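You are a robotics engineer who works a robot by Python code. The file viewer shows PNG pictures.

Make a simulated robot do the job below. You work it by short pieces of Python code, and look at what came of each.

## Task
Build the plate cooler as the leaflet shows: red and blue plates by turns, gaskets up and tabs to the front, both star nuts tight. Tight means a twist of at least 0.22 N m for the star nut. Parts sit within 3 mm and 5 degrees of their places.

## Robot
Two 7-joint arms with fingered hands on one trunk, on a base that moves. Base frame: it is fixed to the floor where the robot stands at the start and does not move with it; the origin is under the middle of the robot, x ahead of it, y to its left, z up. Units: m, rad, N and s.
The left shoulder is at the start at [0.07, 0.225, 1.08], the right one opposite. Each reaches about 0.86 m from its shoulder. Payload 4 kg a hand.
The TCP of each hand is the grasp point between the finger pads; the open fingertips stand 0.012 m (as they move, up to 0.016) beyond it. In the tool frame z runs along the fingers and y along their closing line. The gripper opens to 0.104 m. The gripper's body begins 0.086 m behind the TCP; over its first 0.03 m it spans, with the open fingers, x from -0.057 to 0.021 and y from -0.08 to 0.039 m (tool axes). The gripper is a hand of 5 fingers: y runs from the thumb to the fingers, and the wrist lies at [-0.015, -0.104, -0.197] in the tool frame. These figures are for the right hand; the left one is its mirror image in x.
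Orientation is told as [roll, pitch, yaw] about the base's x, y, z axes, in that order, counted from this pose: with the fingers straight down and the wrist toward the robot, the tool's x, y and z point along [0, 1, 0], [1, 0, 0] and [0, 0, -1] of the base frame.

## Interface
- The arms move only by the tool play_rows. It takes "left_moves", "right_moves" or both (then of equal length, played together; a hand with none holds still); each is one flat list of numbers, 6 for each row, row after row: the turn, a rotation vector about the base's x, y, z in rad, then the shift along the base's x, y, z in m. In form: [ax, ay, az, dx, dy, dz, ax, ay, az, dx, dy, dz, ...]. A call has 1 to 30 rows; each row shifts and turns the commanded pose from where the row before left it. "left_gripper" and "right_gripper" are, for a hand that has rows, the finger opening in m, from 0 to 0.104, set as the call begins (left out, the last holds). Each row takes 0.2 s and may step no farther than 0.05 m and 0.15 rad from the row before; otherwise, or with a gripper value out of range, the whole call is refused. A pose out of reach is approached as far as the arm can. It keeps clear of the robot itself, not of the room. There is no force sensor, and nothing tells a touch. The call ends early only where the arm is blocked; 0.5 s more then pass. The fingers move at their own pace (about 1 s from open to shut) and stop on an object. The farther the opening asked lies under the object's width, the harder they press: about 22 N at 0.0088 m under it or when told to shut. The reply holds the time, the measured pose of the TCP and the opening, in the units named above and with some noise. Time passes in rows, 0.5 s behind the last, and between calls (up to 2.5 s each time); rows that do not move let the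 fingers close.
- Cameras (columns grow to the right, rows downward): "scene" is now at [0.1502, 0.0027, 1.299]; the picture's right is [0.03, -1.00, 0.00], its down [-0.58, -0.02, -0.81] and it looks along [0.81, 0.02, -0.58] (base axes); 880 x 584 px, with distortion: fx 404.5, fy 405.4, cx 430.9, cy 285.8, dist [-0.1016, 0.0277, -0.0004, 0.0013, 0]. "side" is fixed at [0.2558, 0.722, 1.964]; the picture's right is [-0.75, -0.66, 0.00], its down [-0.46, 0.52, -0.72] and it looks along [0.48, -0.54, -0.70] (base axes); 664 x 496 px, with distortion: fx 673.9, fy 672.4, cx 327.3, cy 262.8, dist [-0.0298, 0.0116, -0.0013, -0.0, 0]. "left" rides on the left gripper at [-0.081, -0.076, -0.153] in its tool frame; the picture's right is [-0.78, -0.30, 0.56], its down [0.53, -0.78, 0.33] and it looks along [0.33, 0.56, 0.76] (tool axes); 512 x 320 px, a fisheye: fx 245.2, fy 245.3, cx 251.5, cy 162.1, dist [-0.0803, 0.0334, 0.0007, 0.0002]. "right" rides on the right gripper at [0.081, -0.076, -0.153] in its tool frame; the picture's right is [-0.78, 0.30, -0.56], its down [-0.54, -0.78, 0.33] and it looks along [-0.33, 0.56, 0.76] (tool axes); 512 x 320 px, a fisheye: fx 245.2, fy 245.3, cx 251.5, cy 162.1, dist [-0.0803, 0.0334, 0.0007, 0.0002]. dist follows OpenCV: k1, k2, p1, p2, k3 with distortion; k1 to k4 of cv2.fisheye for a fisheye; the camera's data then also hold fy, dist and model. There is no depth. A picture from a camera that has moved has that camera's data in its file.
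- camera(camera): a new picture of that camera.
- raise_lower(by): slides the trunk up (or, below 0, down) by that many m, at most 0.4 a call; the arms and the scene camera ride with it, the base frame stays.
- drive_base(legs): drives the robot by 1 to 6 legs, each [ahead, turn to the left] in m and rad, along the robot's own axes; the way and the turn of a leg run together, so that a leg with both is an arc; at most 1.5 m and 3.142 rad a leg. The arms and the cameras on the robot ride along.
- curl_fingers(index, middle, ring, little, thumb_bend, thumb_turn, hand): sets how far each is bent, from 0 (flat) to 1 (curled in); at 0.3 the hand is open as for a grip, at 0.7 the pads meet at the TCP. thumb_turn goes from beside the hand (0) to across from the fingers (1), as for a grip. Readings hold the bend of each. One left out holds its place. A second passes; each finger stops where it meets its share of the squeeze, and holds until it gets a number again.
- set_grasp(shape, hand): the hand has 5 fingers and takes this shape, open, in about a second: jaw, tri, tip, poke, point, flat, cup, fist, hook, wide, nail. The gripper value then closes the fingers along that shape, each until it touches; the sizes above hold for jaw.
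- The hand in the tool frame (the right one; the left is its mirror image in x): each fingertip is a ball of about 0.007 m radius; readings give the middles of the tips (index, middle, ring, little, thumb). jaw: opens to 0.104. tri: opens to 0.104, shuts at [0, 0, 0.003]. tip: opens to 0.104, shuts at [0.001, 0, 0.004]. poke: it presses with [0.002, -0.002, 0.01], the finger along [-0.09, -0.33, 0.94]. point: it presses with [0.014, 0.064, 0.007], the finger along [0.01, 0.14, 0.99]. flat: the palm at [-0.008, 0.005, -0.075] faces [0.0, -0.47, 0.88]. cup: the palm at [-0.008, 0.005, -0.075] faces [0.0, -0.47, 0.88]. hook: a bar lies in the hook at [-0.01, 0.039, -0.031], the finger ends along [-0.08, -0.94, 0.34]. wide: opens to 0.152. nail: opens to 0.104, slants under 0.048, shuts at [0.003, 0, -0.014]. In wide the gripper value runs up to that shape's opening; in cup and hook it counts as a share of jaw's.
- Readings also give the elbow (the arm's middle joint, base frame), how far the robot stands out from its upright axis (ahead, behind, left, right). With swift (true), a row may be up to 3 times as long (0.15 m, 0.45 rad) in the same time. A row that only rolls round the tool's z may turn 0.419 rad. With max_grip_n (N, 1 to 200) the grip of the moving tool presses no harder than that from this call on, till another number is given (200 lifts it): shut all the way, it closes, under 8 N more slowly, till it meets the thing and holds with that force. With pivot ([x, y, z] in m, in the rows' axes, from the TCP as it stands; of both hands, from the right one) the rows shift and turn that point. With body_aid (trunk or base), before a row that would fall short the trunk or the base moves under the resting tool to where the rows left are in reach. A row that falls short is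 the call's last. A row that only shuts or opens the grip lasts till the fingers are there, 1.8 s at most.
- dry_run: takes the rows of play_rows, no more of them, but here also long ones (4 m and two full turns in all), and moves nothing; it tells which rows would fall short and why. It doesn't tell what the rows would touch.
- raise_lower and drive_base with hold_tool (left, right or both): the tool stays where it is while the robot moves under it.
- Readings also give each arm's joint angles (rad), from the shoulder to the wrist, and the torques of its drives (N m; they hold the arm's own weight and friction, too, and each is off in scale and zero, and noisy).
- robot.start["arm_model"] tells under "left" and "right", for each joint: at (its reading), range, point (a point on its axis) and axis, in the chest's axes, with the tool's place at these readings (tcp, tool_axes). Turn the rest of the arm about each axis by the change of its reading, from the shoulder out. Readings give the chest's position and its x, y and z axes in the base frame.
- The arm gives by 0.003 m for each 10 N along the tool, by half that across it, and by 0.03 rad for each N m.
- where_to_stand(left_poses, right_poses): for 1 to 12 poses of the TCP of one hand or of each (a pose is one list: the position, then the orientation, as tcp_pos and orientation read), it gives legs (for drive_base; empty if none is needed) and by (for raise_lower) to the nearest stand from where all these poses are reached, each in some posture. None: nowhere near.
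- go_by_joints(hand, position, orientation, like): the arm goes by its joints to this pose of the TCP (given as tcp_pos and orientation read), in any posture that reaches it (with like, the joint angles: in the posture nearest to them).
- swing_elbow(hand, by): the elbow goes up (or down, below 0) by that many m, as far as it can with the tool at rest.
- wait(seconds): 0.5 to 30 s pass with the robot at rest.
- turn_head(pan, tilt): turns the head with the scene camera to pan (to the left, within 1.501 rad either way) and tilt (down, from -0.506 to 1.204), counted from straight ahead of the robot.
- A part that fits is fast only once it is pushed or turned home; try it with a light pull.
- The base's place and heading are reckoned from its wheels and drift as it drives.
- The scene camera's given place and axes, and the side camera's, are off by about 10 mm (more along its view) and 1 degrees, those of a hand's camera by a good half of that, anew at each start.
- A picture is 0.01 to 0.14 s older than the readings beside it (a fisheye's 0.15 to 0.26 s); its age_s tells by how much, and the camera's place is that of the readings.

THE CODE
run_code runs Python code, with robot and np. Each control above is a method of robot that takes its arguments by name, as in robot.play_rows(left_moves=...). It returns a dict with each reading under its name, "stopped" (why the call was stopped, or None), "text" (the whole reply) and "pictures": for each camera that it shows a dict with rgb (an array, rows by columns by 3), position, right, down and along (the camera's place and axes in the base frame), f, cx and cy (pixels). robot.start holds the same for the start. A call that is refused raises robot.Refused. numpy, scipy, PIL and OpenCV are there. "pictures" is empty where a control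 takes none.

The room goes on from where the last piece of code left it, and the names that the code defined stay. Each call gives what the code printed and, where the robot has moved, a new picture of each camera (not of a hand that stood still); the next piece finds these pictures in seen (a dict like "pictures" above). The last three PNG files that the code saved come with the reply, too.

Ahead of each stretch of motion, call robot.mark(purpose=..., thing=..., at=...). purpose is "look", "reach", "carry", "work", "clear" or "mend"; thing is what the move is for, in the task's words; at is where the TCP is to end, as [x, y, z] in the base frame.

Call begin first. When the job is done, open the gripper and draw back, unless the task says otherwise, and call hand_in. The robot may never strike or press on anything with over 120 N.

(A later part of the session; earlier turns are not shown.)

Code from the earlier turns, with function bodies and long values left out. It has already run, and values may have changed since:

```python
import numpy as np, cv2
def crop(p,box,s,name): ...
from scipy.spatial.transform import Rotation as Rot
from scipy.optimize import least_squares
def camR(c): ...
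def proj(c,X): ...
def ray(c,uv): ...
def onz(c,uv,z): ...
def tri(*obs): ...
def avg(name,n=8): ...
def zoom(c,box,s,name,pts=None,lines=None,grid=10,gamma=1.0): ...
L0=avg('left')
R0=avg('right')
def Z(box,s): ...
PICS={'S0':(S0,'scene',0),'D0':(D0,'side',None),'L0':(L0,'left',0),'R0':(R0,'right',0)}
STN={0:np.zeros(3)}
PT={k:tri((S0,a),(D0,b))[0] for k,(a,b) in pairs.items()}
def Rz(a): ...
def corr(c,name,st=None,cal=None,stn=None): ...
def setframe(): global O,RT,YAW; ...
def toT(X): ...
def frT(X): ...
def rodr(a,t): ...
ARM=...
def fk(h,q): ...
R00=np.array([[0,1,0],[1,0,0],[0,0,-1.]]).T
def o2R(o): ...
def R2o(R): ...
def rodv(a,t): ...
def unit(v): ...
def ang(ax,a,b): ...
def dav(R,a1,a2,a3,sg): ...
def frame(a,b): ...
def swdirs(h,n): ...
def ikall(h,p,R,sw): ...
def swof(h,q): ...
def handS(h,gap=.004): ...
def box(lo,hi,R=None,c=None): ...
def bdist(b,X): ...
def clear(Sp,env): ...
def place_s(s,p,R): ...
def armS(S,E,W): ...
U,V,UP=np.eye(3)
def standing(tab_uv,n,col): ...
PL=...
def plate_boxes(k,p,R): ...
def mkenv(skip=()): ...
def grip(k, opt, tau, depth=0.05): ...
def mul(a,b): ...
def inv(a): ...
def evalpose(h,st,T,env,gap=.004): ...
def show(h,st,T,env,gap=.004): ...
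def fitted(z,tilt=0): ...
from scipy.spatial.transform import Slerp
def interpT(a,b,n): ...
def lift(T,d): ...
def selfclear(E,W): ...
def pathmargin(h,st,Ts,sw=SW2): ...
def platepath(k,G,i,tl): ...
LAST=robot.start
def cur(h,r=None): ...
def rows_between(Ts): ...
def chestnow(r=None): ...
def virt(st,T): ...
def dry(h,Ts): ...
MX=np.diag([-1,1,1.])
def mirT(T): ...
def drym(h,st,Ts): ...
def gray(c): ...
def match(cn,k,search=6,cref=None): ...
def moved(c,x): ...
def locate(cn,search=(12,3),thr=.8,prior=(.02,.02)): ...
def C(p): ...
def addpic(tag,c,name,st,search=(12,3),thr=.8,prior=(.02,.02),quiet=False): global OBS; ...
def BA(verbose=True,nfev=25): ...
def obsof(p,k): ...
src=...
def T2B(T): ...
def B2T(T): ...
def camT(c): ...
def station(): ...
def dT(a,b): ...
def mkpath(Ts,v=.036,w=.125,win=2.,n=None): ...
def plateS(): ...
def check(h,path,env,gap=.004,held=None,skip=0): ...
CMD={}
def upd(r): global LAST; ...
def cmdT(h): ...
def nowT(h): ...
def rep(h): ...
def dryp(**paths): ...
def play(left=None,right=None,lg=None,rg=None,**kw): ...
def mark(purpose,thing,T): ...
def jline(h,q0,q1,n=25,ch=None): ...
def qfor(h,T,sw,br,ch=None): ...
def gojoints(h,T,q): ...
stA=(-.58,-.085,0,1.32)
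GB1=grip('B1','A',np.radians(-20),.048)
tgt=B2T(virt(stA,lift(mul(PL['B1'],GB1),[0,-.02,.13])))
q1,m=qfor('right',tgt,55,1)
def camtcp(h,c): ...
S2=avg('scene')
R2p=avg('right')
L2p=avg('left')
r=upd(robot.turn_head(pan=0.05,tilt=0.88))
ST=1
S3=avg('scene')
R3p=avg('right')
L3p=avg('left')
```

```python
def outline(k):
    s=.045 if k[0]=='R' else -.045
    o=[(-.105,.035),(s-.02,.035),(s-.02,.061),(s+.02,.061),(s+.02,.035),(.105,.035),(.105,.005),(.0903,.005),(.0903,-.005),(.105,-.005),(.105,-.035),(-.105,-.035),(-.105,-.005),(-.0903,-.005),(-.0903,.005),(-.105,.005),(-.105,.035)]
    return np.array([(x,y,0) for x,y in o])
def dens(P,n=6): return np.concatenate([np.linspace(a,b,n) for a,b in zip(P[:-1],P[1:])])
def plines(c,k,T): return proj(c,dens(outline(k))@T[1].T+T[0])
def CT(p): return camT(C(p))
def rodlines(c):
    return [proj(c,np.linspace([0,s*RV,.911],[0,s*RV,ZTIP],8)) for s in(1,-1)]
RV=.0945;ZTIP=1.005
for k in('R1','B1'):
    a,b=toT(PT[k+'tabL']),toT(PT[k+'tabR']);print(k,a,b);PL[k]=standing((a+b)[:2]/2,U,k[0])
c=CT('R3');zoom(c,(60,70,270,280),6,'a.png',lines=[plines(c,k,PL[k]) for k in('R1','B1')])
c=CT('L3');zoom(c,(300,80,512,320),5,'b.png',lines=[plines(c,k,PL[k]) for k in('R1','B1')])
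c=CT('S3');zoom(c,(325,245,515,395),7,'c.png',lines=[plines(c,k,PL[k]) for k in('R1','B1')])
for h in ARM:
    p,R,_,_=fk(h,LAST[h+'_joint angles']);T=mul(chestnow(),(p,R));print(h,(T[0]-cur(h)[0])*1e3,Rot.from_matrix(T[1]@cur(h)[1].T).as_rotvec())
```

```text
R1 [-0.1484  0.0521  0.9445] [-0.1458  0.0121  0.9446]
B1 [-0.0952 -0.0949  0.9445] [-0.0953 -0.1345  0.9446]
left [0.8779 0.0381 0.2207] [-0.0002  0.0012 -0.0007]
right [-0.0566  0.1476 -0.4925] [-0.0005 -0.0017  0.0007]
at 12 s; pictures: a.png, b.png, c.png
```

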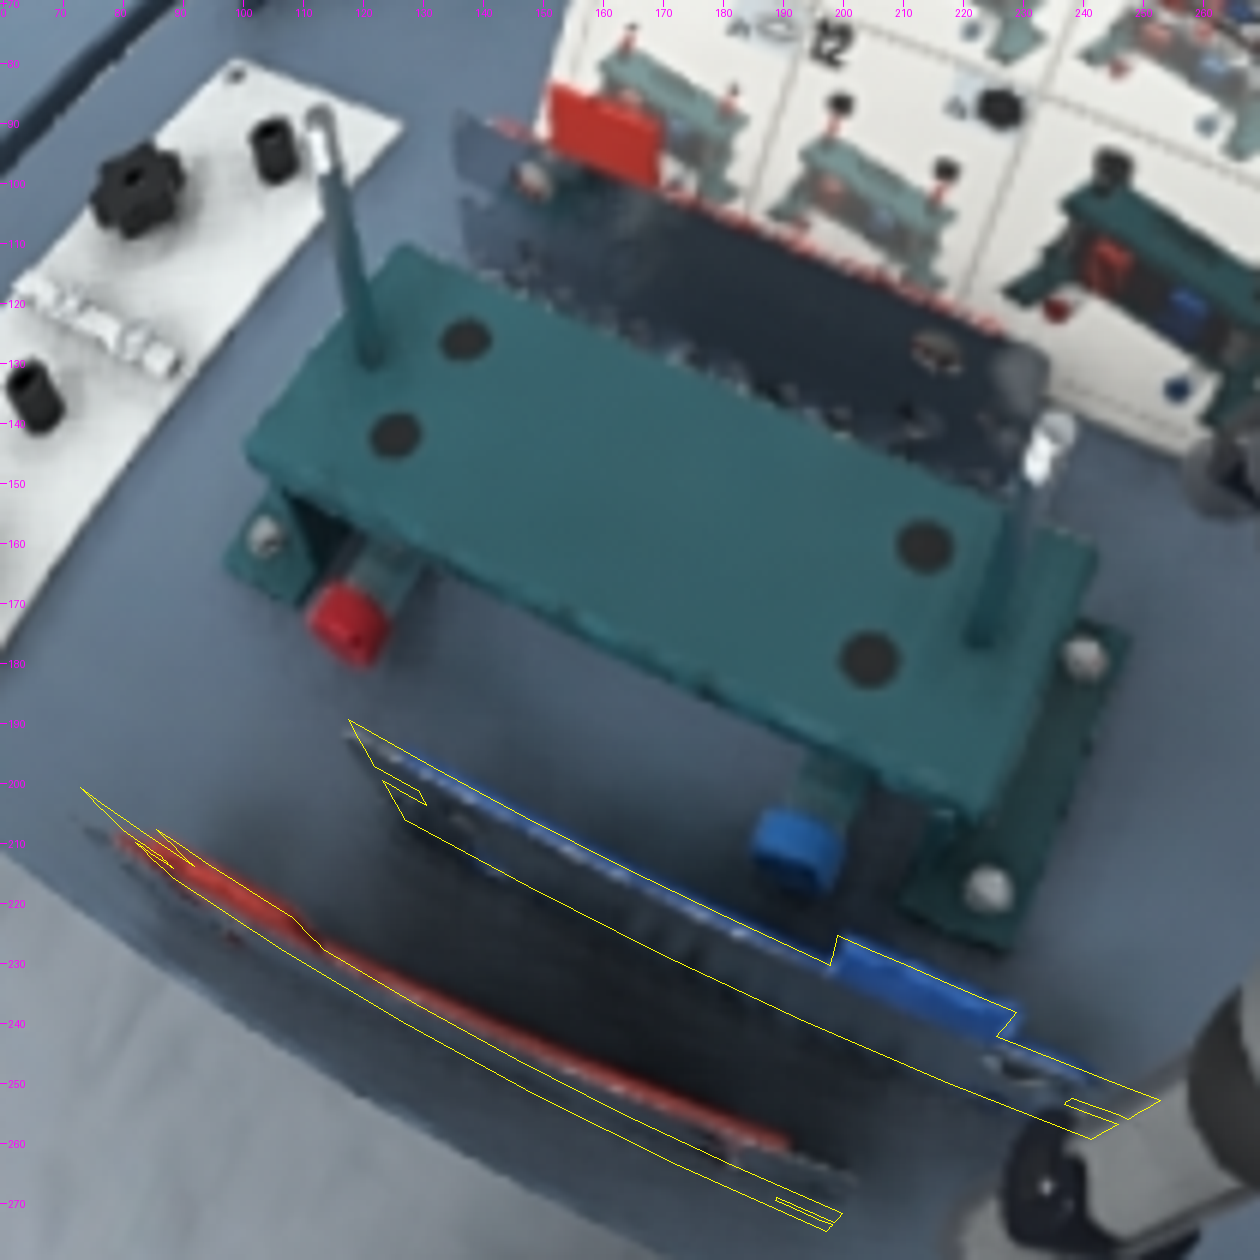

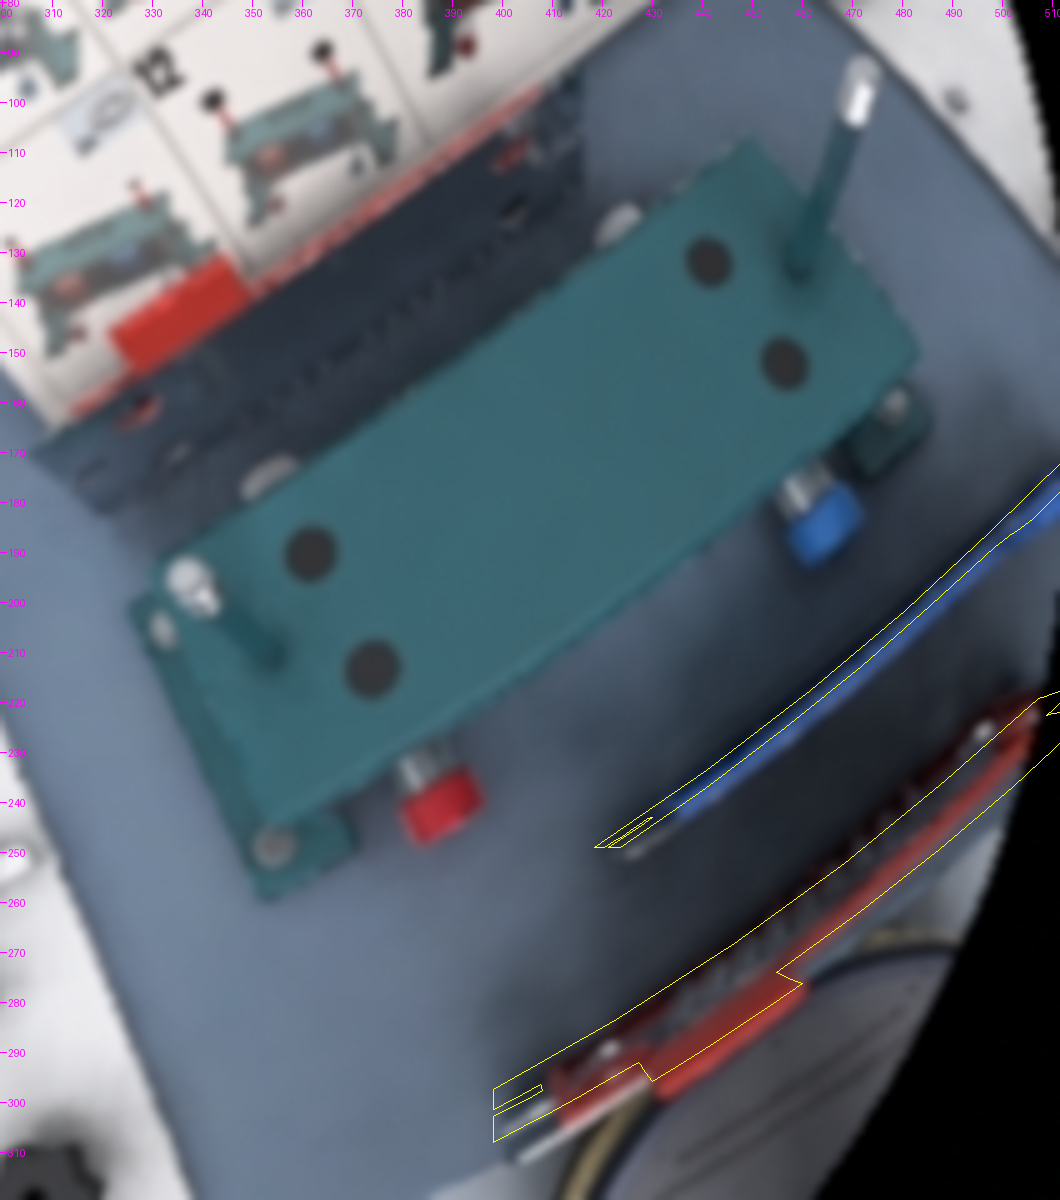

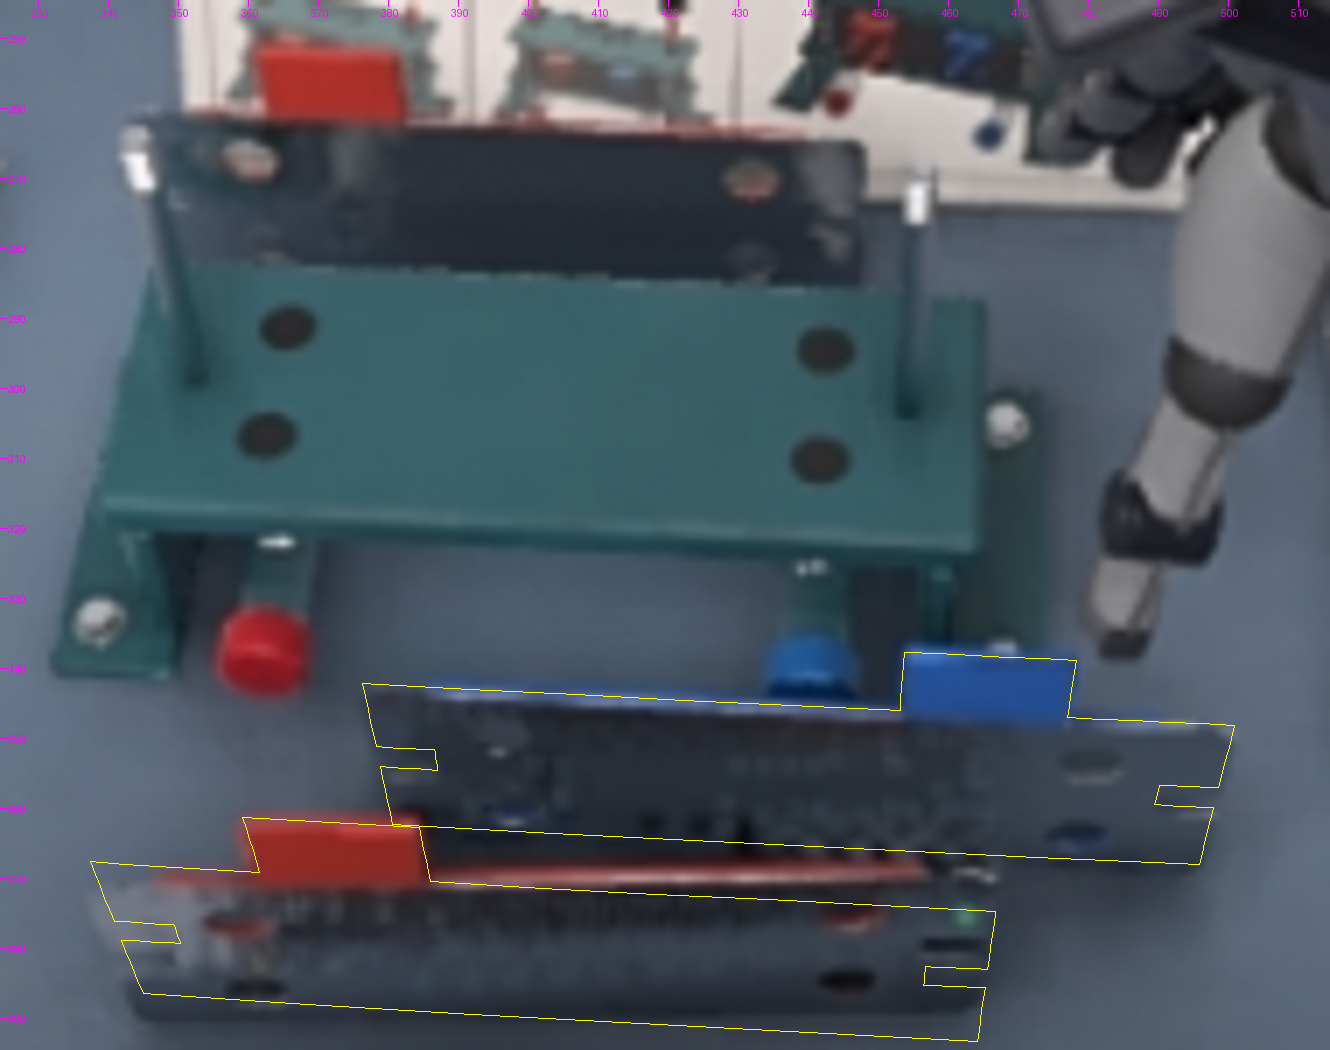

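```python
def fitstand(k,obs,free=(0,1,2)):
    p0,R0=PL[k];cs={p:CT(p) for p in{o[0] for o in obs}}
    def T(x): return p0+[x[0],x[1],0],Rz(x[2])@R0
    def f(x):
        p,R=T(x);return np.r_[np.concatenate([proj(cs[o[0]],p+R@np.array(o[1]))[0]-o[2] for o in obs]),x[:2]/.05,x[2]/.2]
    s=least_squares(f,np.zeros(3),x_scale=.01,loss='soft_l1');PL[k]=T(s.x);print(k,s.x,s.fun[:-3].reshape(-1,2).round(1).tolist())
za=Z((60,70),6);zb=Z((300,80),5);zc=Z((325,245),7)
fitstand('R1',[('S3',(.065,.061,0),zc(238,815)),('S3',(.025,.061,0),zc(418,820)),('S3',(-.105,.035,-.001),zc(999,875)),('S3',(.105,.035,-.001),zc(86,885)),('R3',(-.105,.035,-.001),za(857,1172)),('R3',(.105,.035,-.001),za(66,817)),('L3',(.065,.061,0),zb(662,1092)),('L3',(.025,.061,0),zb(808,990)),('L3',(.105,.035,-.001),zb(519,1163))])
fitstand('B1',[('S3',(-.025,.061,0),zc(905,652)),('S3',(-.065,.061,0),zc(1078,657)),('R3',(-.025,.061,0),za(838,940)),('R3',(-.065,.061,0),za(1016,1018)),('R3',(.105,.035,-.001),za(343,733)),('L3',(.105,.035,-.001),zb(625,857))])
def grip(k,opt,tau,depth=.050,dx=0.):
    s=(.045 if k[0]=='R' else -.045)+dx
    z=np.array([-np.sin(tau),-np.cos(tau),0]);y=np.array([0,0,-1. if opt=='B' else 1.]);R=np.c_[np.cross(y,z),y,z]
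    return np.array([s,depth,0])-z*.0035,R
GB1=grip('B1','A',np.radians(-20),.050,-.004);GR1=grip('R1','A',np.radians(20),.050,.004)
a=mul(PL['B1'],GB1);pr=mkpath([cmdT('right'),lift(a,[0,0,.07]),lift(a,[0,0,.035])],v=.03)
wl=lift(mul(PL['R1'],GR1),[0,.09,.11]);pl=mkpath([cmdT('left'),wl])
env=mkenv();print(check('right',pr,env,.06),check('left',pl,env,.1),dryp(left=pl,right=pr) if len(pl)==len(pr) else (dryp(left=pl),dryp(right=pr)))
n=max(len(pl),len(pr))-1
pr=mkpath([cmdT('right'),lift(a,[0,0,.07]),lift(a,[0,0,.035])],v=.03,n=n);pl=mkpath([cmdT('left'),wl],n=n)
mark('reach','front blue plate',pr[-1])
r=play(left=pl,right=pr,lg=.03,rg=.03)
print(r['right_fingertips'],r['right_bend'],r['left_fingertips'])
def tipsT(h): T=nowT(h);return np.array(LAST[h+'_fingertips'])@T[1].T+T[0]
def circ(c,X,r):
    d=unit(X-c['position']);a=unit(np.cross(d,[.1,.2,1]));b=np.cross(d,a);t=np.linspace(0,6.3,20)[:,None];return proj(c,X+r*(np.cos(t)*a+np.sin(t)*b))
addpic('R4',avg('right'),'right',1,search=(6,3));addpic('L4',avg('left'),'left',1,search=(6,3));addpic('S4',avg('scene'),'scene',1,search=(6,3))
c=CT('R4');zoom(c,(150,120,330,290),7,'a.png',lines=[plines(c,'B1',PL['B1'])]+[circ(c,X,.007) for X in tipsT('right')])
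c=CT('S4');zoom(c,(400,270,540,380),8,'b.png',lines=[plines(c,'B1',PL['B1'])]+[circ(c,X,.007) for X in tipsT('right')])
c=CT('L4');zoom(c,(180,100,360,270),6,'c.png',lines=[circ(c,X,.007) for X in tipsT('left')])
```

```text
R1 [ 0.0021 -0.0004  0.0821] [[0.8, 2.2], [0.6, 1.0], [-0.3, -0.3], [0.3, 0.9], [0.3, 0.5], [0.4, -0.4], [-0.5, -0.1], [-0.7, -1.5], [-2.5, 0.4]]
B1 [-0.0011 -0.0003  0.0101] [[0.0, 0.5], [-0.0, 0.7], [-0.1, -0.1], [0.2, -0.6], [-0.0, -0.4], [0.3, 0.1]]
((np.float64(0.0327), 'B1t', 6), (9, None, 0)) ((np.float64(0.0569), 'rodL', 4), (9, None, 0)) ('every row is in reach', 'every row is in reach')
left at [-0.1491  0.1257  1.0466] err mm [ 0.1 -1.   1.3] rot [ 0.002  0.001 -0.002] gap 0.0279 q [0.241, 1.093, -0.44, 2.368, 0.735, -1.175, 1.14] elb [-0.46  0.43  1.17] t 14.1
right at [-0.097  -0.1194  0.97  ] err mm [-1.2  0.8 -0.3] rot [ 0.002 -0.001 -0.003] gap 0.0296 q [0.518, 0.515, -0.913, 2.032, 0.332, -1.29, 1.182] elb [-0.36 -0.46  1.07] t 14.1
[[0.0053, 0.0225, 0.0049], [-0.0109, 0.0221, 0.0041], [-0.0272, 0.0213, -0.0007], [-0.0424, 0.0239, -0.012], [-0.0005, -0.0231, 0.003]] [0.58, 0.58, 0.58, 0.58, 0.58, 1.0] [[-0.0061, 0.0211, 0.0043], [0.0116, 0.0215, 0.0047], [0.027, 0.0217, 0.0003], [0.0422, 0.0258, -0.0117], [-0.0004, -0.0222, 0.0029]]
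R4 31 marks; shift [-0.0005  0.0015  0.0012  0.0001  0.0004 -0.0016]
L4 31 marks; shift [ 0.0025 -0.0043  0.002  -0.0002 -0.001  -0.0001]
S4 53 marks; shift [-0.001   0.0009  0.0006  0.0006  0.0002  0.0007]
at 14 s; pictures: scene, right, left, side, a.png, b.png, c.png
```

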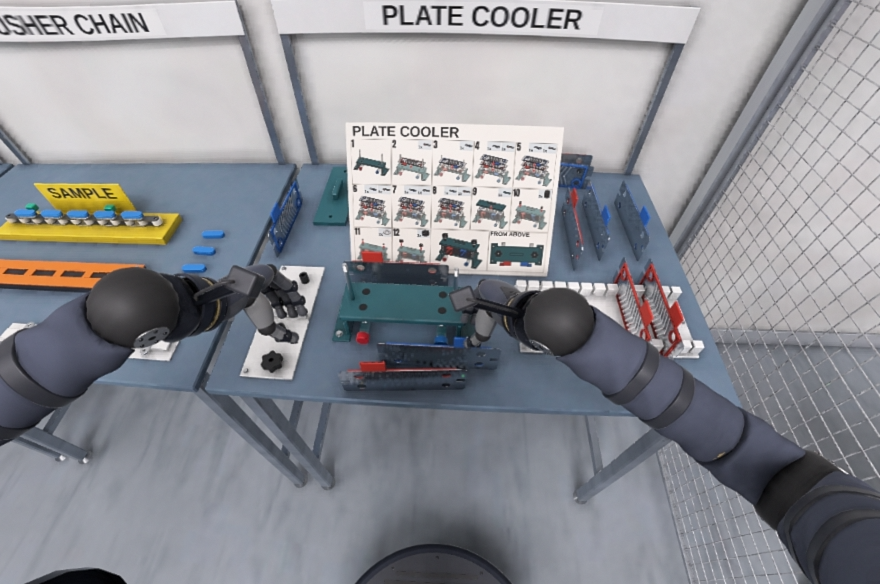

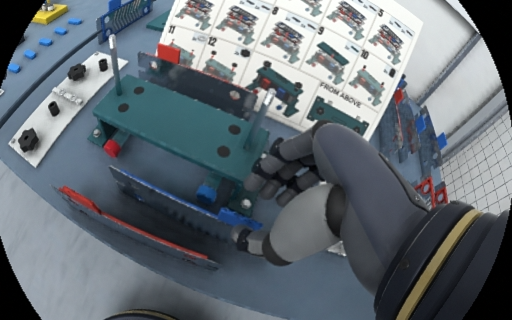

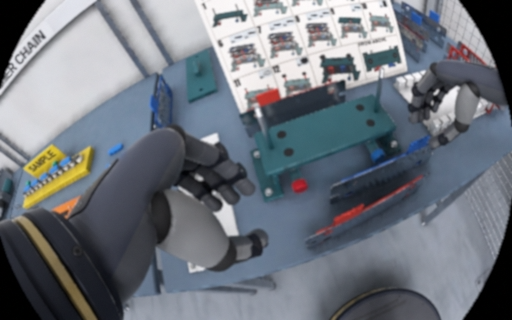

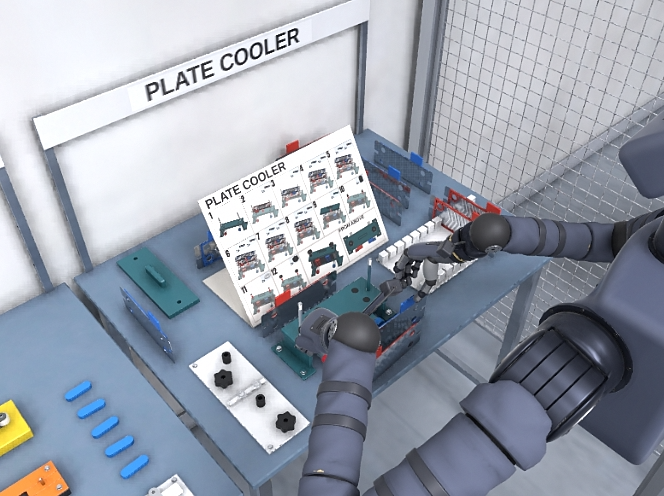

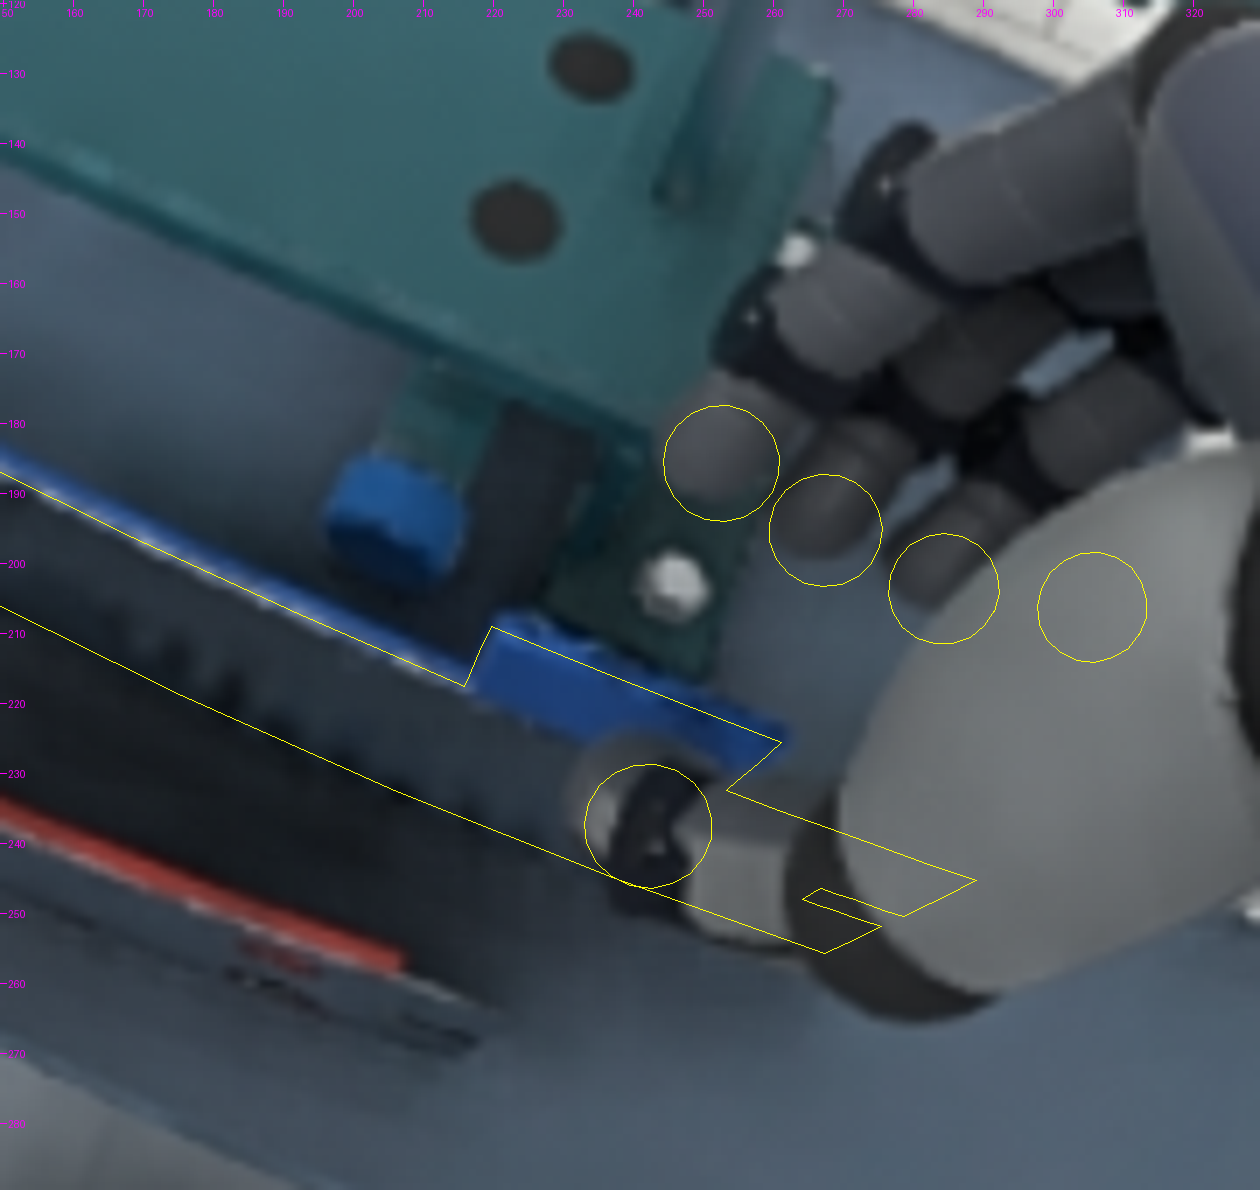

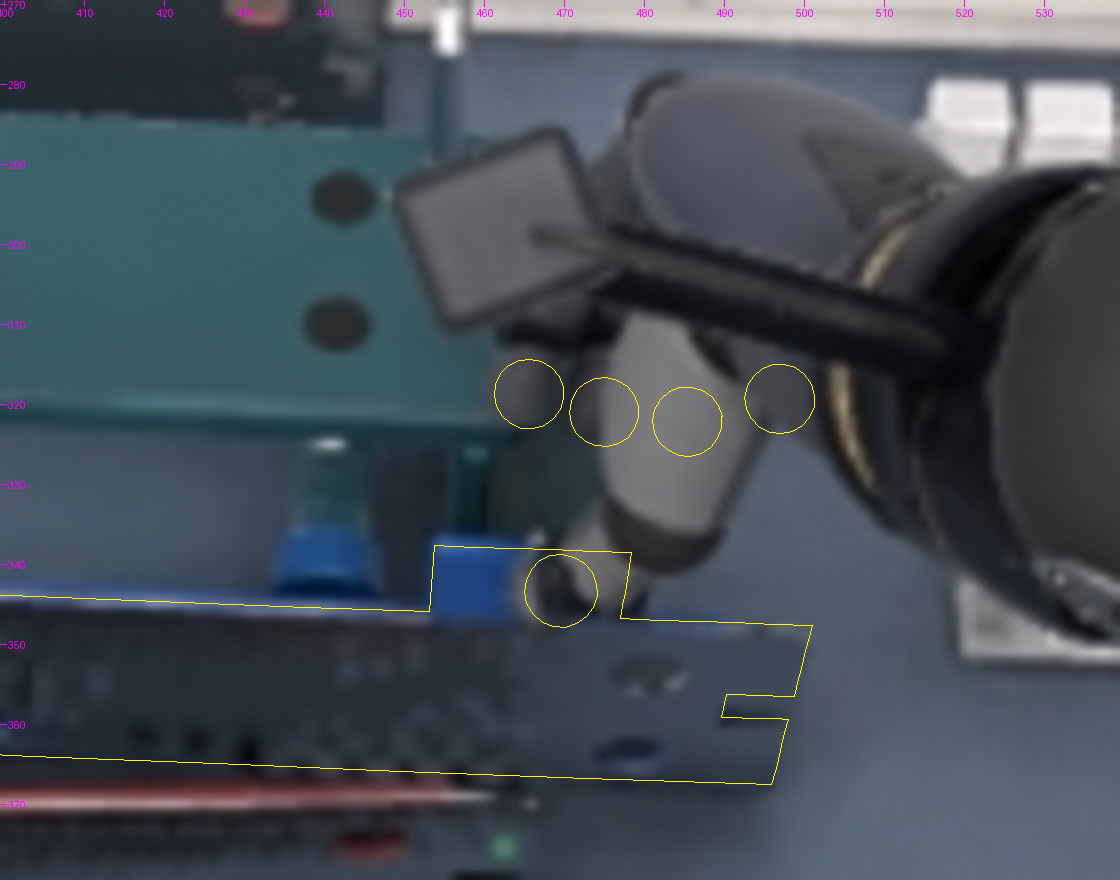

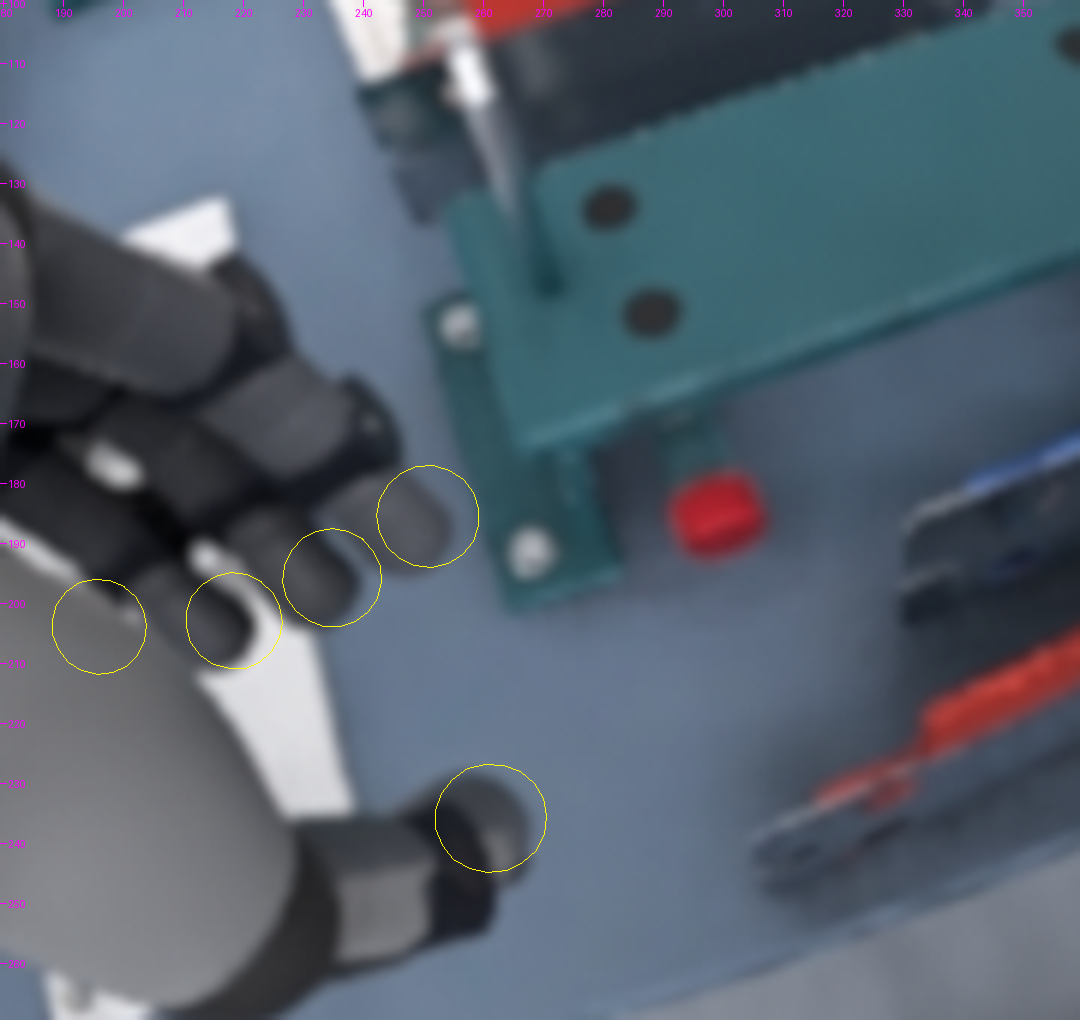

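```python
PICS['D4']=(avg('side'),'side',None)
def handlines(c,h,gap,T=None): return [circ(c,s[:3],s[3]) for s in place_s(handS(h,gap),*(T or nowT(h)))]
c=CT('L4');zoom(c,(395,40,512,160),9,'a.png',lines=[circ(c,X,.007) for X in tipsT('right')],gamma=.7)
c=CT('S4');zoom(c,(190,245,330,365),9,'b.png',lines=[circ(c,X,.007) for X in tipsT('left')],gamma=.7)
c=CT('D4');zoom(c,(375,205,520,315),9,'c.png',lines=[circ(c,X,.007) for X in tipsT('right')],gamma=.7)
```

```text
at 14 s; pictures: a.png, b.png, c.png
```

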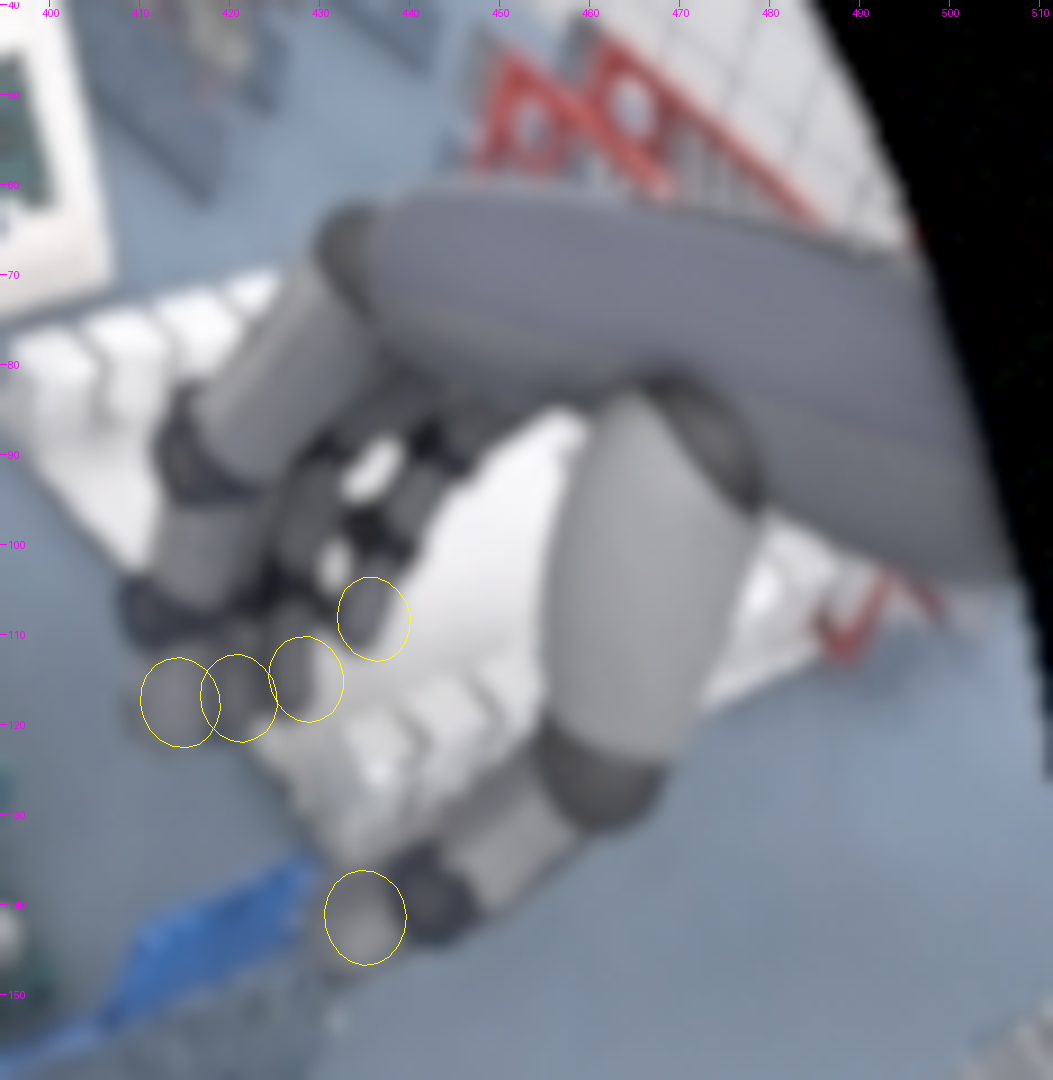

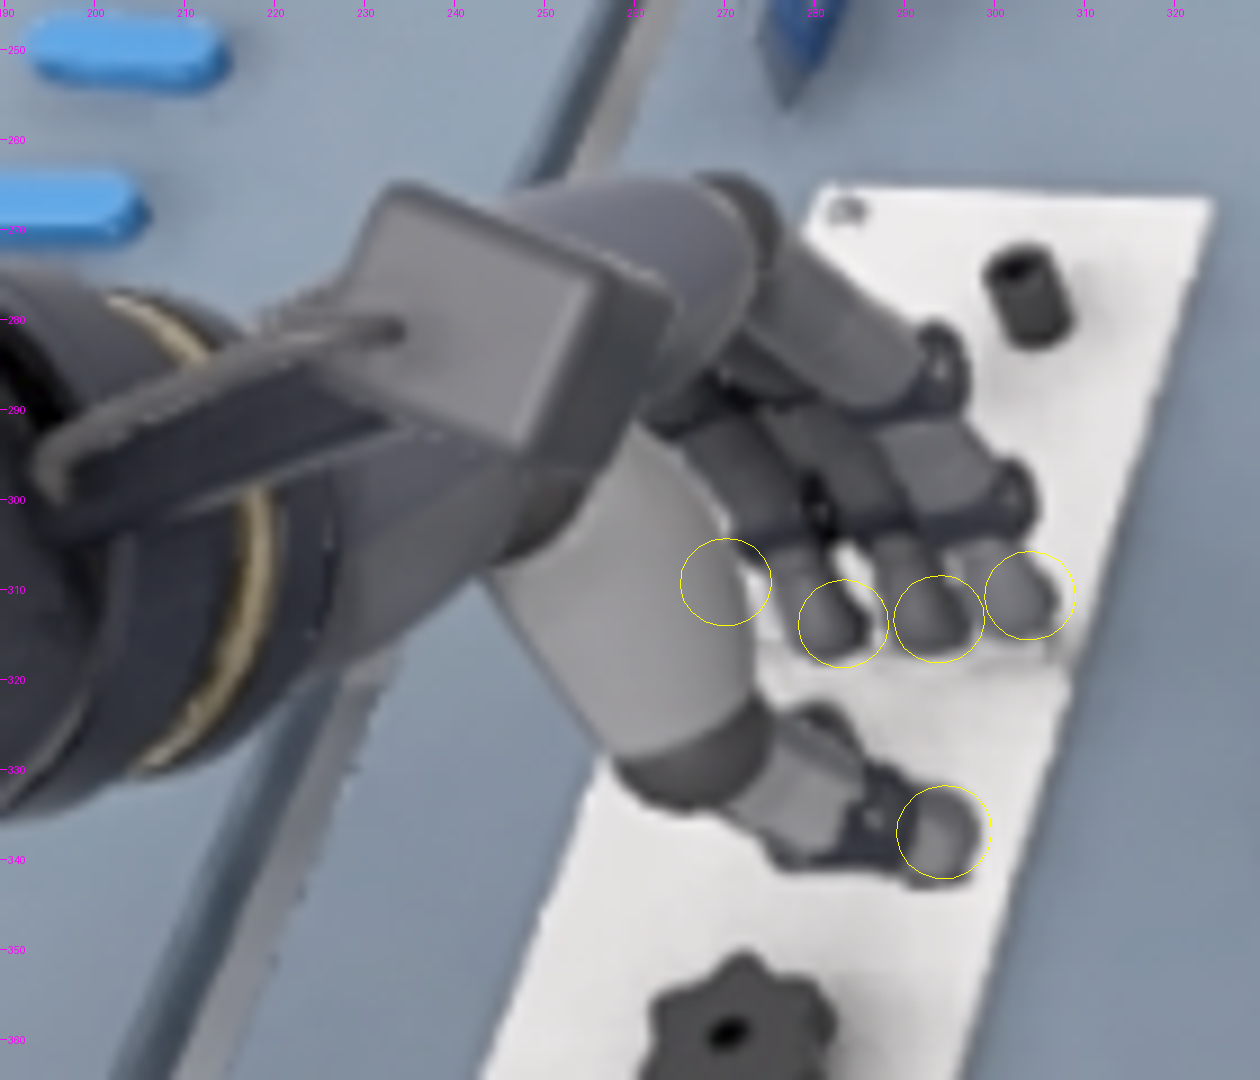

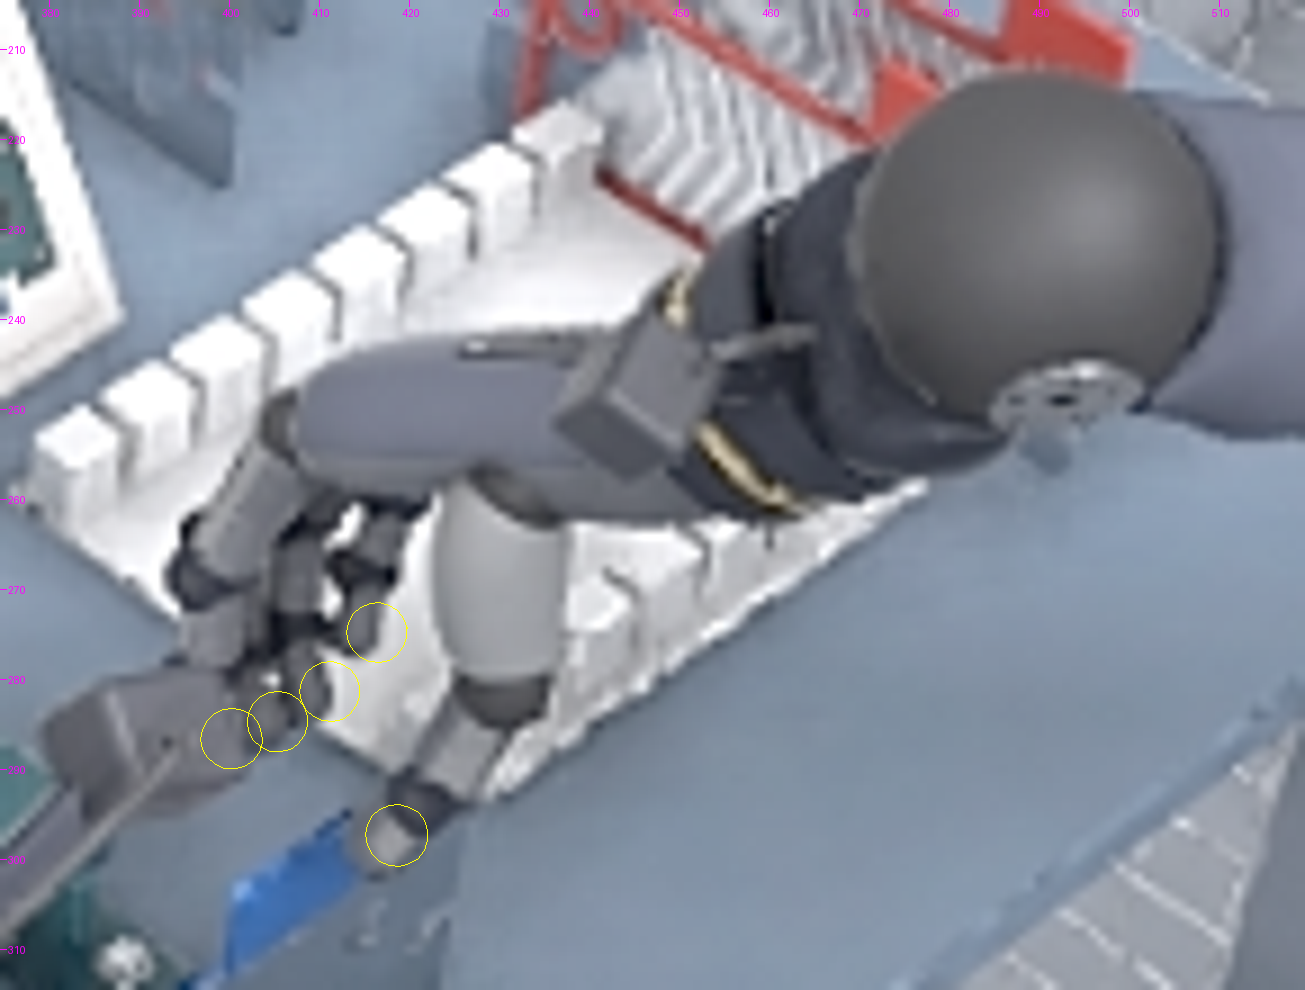

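```python
zL=Z((395,40),9);zD=Z((375,205),9);zR=Z((150,120),7);zl=Z((180,100),6)
Ti=inv(nowT('right'));cL,cD,cR=CT('L4'),CT('D4'),CT('R4')
for n,obs in dict(thIP=[(cL,zL(430,895)),(cD,zD(420,800)),(cR,zR(655,835))],thMCP=[(cL,zL(600,770)),(cD,zD(503,697)),(cR,zR(890,915))],thCMC=[(cL,zL(695,450)),(cD,zD(510,500))],
  iPIP=[(cL,zL(210,450)),(cD,zD(208,570)),(cR,zR(910,200))],iDIP=[(cL,zL(172,610)),(cR,zR(790,340))],iMCP=[(cL,zL(365,255)),(cD,zD(292,420))],thTip=[(cL,zL(352,925)),(cD,zD(383,845)),(cR,zR(630,795))]).items():
    X,e=tri(*obs);print(n,Ti[0]+Ti[1]@X,e)
CAMT={}
for h,p in(('right','R4'),('left','L4')):
    Rn=cur(h)[1].T@camR(PICS[p][0]);print(h,Rn.T,camtcp(h,PICS[p][0]))
Rn=Rot.from_matrix(R00.T@camR(R0)).as_matrix();print(Rn.T)
CAMT['right']=(np.array([.0815,-.076,-.1525]),Rn);CAMT['left']=(np.array([-.0815,-.076,-.1525]),MX@Rn@MX)
def camtool(h,cal=None):
    c=dict(R0 if h=='right' else L0);c['position']=CAMT[h][0];c['right'],c['down'],c['along']=CAMT[h][1].T;return corr(c,h,None,cal)
ft=np.array(LAST['right_fingertips']);fl=np.array(LAST['left_fingertips'])
TIPS=[('right',ft[i],zR(*p)) for i,p in((0,(712,447)),(1,(820,510)),(2,(930,564)),(4,(630,797)))]+[('left',fl[i],zl(*p)) for i,p in((0,(411,525)),(1,(316,585)),(2,(213,628)),(4,(477,828)))]
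s=open('lib2.py').read().replace("        x=x-np.linalg.solve(H,g)","""        for h,X,uv in TIPS:
            i=ix['c',h];f=lambda c:(proj(camtool(h,c),X)[0]-uv)/1.2;r=f(x[i]);J=np.array([(f(x[i]+1e-6*e)-r)/1e-6 for e in np.eye(6)]).T
            H[np.ix_(i,i)]+=J.T@J;g[i]+=J.T@r
        x=x-np.linalg.solve(H,g)""")
s=s[s.index('def BA('):];open('lib2b.py','w').write(s);exec(s)
BA()
for h,X,uv in TIPS: print(h,proj(camtool(h),X)[0]-uv)
for k in('R1tabL','R1tabR','B1tabL','B1tabR','tipL','tipR','trayNR'): print(k,toT(PT[k]))
print(nowT('right')[0],cmdT('right')[0])
```

```text
thIP [ 0.0075 -0.0302 -0.0135] [1.2, 0.3, 1.3]
thMCP [ 0.0024 -0.0375 -0.0461] [0.9, 0.9, 1.2]
thCMC [ 0.0159 -0.0272 -0.0935] [0.6, 0.4]
iPIP [ 0.0145  0.0378 -0.0344] [0.8, 0.5, 0.7]
iDIP [ 0.0086  0.0324 -0.0075] [1.1, 1.8]
iMCP [ 0.0102  0.0332 -0.076 ] [1.0, 0.7]
thTip [ 0.0015 -0.0216  0.0053] [0.9, 0.4, 2.0]
right [[-0.7761  0.2958 -0.5569]
 [-0.5349 -0.7765  0.3332]
 [-0.3338  0.5566  0.7609]] [ 0.0824 -0.0765 -0.1528]
left [[-0.776  -0.2959  0.557 ]
 [ 0.5352 -0.7762  0.3333]
 [ 0.3337  0.5568  0.7606]] [ 0.0825 -0.0769 -0.1534]
[[-0.7761  0.2965 -0.5566]
 [-0.5348 -0.7771  0.3318]
 [-0.3341  0.5552  0.7617]]
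R2 42 rms 0.08 [-0.0003 -0.0019 -0.0024  0.0001 -0.0006  0.0005]
L2 8 rms 0.16 [-0.      0.0016 -0.0003 -0.0003  0.0005  0.0002]
S3 46 rms 0.05 [-0.0004 -0.0003 -0.      0.0001  0.0002  0.0001]
R3 37 rms 0.12 [-0.0008 -0.0004 -0.0001 -0.0003  0.0001  0.0007]
L3 27 rms 0.10 [-0.0005  0.     -0.0009 -0.0003 -0.0004  0.0001]
R4 31 rms 0.09 [-0.0004  0.0009  0.0006  0.0003  0.     -0.0008]
L4 31 rms 0.10 [ 0.0018 -0.0014  0.0008 -0.     -0.0001 -0.0004]
S4 53 rms 0.07 [-0.0003  0.0001  0.0002  0.0001  0.      0.0001]
scene [-0.0047 -0.0033  0.0059  0.0008  0.0084  0.0075] +- [0.002  0.0024 0.0022 0.0017 0.0015 0.0017]
side [-0.0022  0.0145  0.0071  0.0054 -0.0044 -0.0037] +- [0.0023 0.0024 0.0021 0.0032 0.0032 0.0033]
left [ 0.0117  0.0028  0.0067  0.0022 -0.0007 -0.0002] +- [0.0025 0.0025 0.0025 0.0007 0.0007 0.0015]
right [ 0.0009  0.0038 -0.004   0.0005 -0.0003 -0.0033] +- [0.0024 0.0024 0.0025 0.0007 0.0007 0.0015]
{1: array([ 0.0017, -0.0002,  0.0008])} O [ 0.8476 -0.0095  0.9112] +- [0.0015 0.001  0.0017] -7.89586916162823
right [-0.4845 -0.8979]
right [-0.8608 -0.185 ]
right [0.5188 0.6098]
right [0.5431 1.2357]
left [ 0.1811 -0.4139]
left [ 0.0446 -0.1252]
left [ 0.8125 -0.108 ]
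left [-0.4387 -0.2155]
R1tabL [-0.1485  0.0519  0.944 ]
R1tabR [-0.1458  0.012   0.9441]
B1tabL [-0.0951 -0.0949  0.944 ]
B1tabR [-0.0951 -0.1345  0.944 ]
tipL [0.0001 0.094  1.0046]
tipR [-0.     -0.0941  1.0043]
trayNR [-0.1427  0.1907  0.8496]
[-0.0959 -0.1172  0.97  ] [-0.0947 -0.118   0.9703]
at 14 s; pictures: none, as the robot has not moved
```

```python
def hold(h,n=1): return [cmdT(h)]*(n+1)
a=mul(PL['B1'],GB1);print(a[0])
mark('reach','front blue plate',a)
play(right=mkpath([cmdT('right'),lift(a,[0,0,.02]),a],v=.02,win=1.5))
r=play(right=hold('right'),rg=0.)
print(r['right_fingertips'],r['right_bend'])
addpic('R5',avg('right'),'right',1,search=(6,3))
c=CT('R5');zoom(c,(70,110,330,290),5,'a.png',lines=[plines(c,'B1',PL['B1'])]+[circ(c,X,.007) for X in tipsT('right')],gamma=.7)
```

```text
[-0.0958 -0.1202  0.9353]
right at [-0.0974 -0.12    0.9345] err mm [-1.6  0.2 -0.8] rot [ 0.002 -0.001  0.001] gap 0.0294 q [0.473, 0.529, -0.946, 1.976, 0.281, -1.189, 1.194] elb [-0.36 -0.46  1.06] t 15.3
right at [-0.0973 -0.1201  0.9342] err mm [-1.6  0.1 -1.1] rot [-0.001 -0.002  0.002] gap 0.0006 q [0.473, 0.529, -0.948, 1.976, 0.281, -1.19, 1.194] elb [-0.36 -0.46  1.06] t 16.8
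[[0.0069, 0.0039, 0.0034], [-0.0113, 0.0048, 0.0029], [-0.0272, 0.0019, 0.0008], [-0.0428, 0.0028, -0.012], [0.0007, -0.0092, 0.0018]] [0.7, 0.71, 0.71, 0.72, 0.68, 1.0]
R5 24 marks; shift [ 0.002  -0.0028 -0.0013  0.0002  0.0014  0.0001]
at 17 s; pictures: scene, right, side, a.png
```

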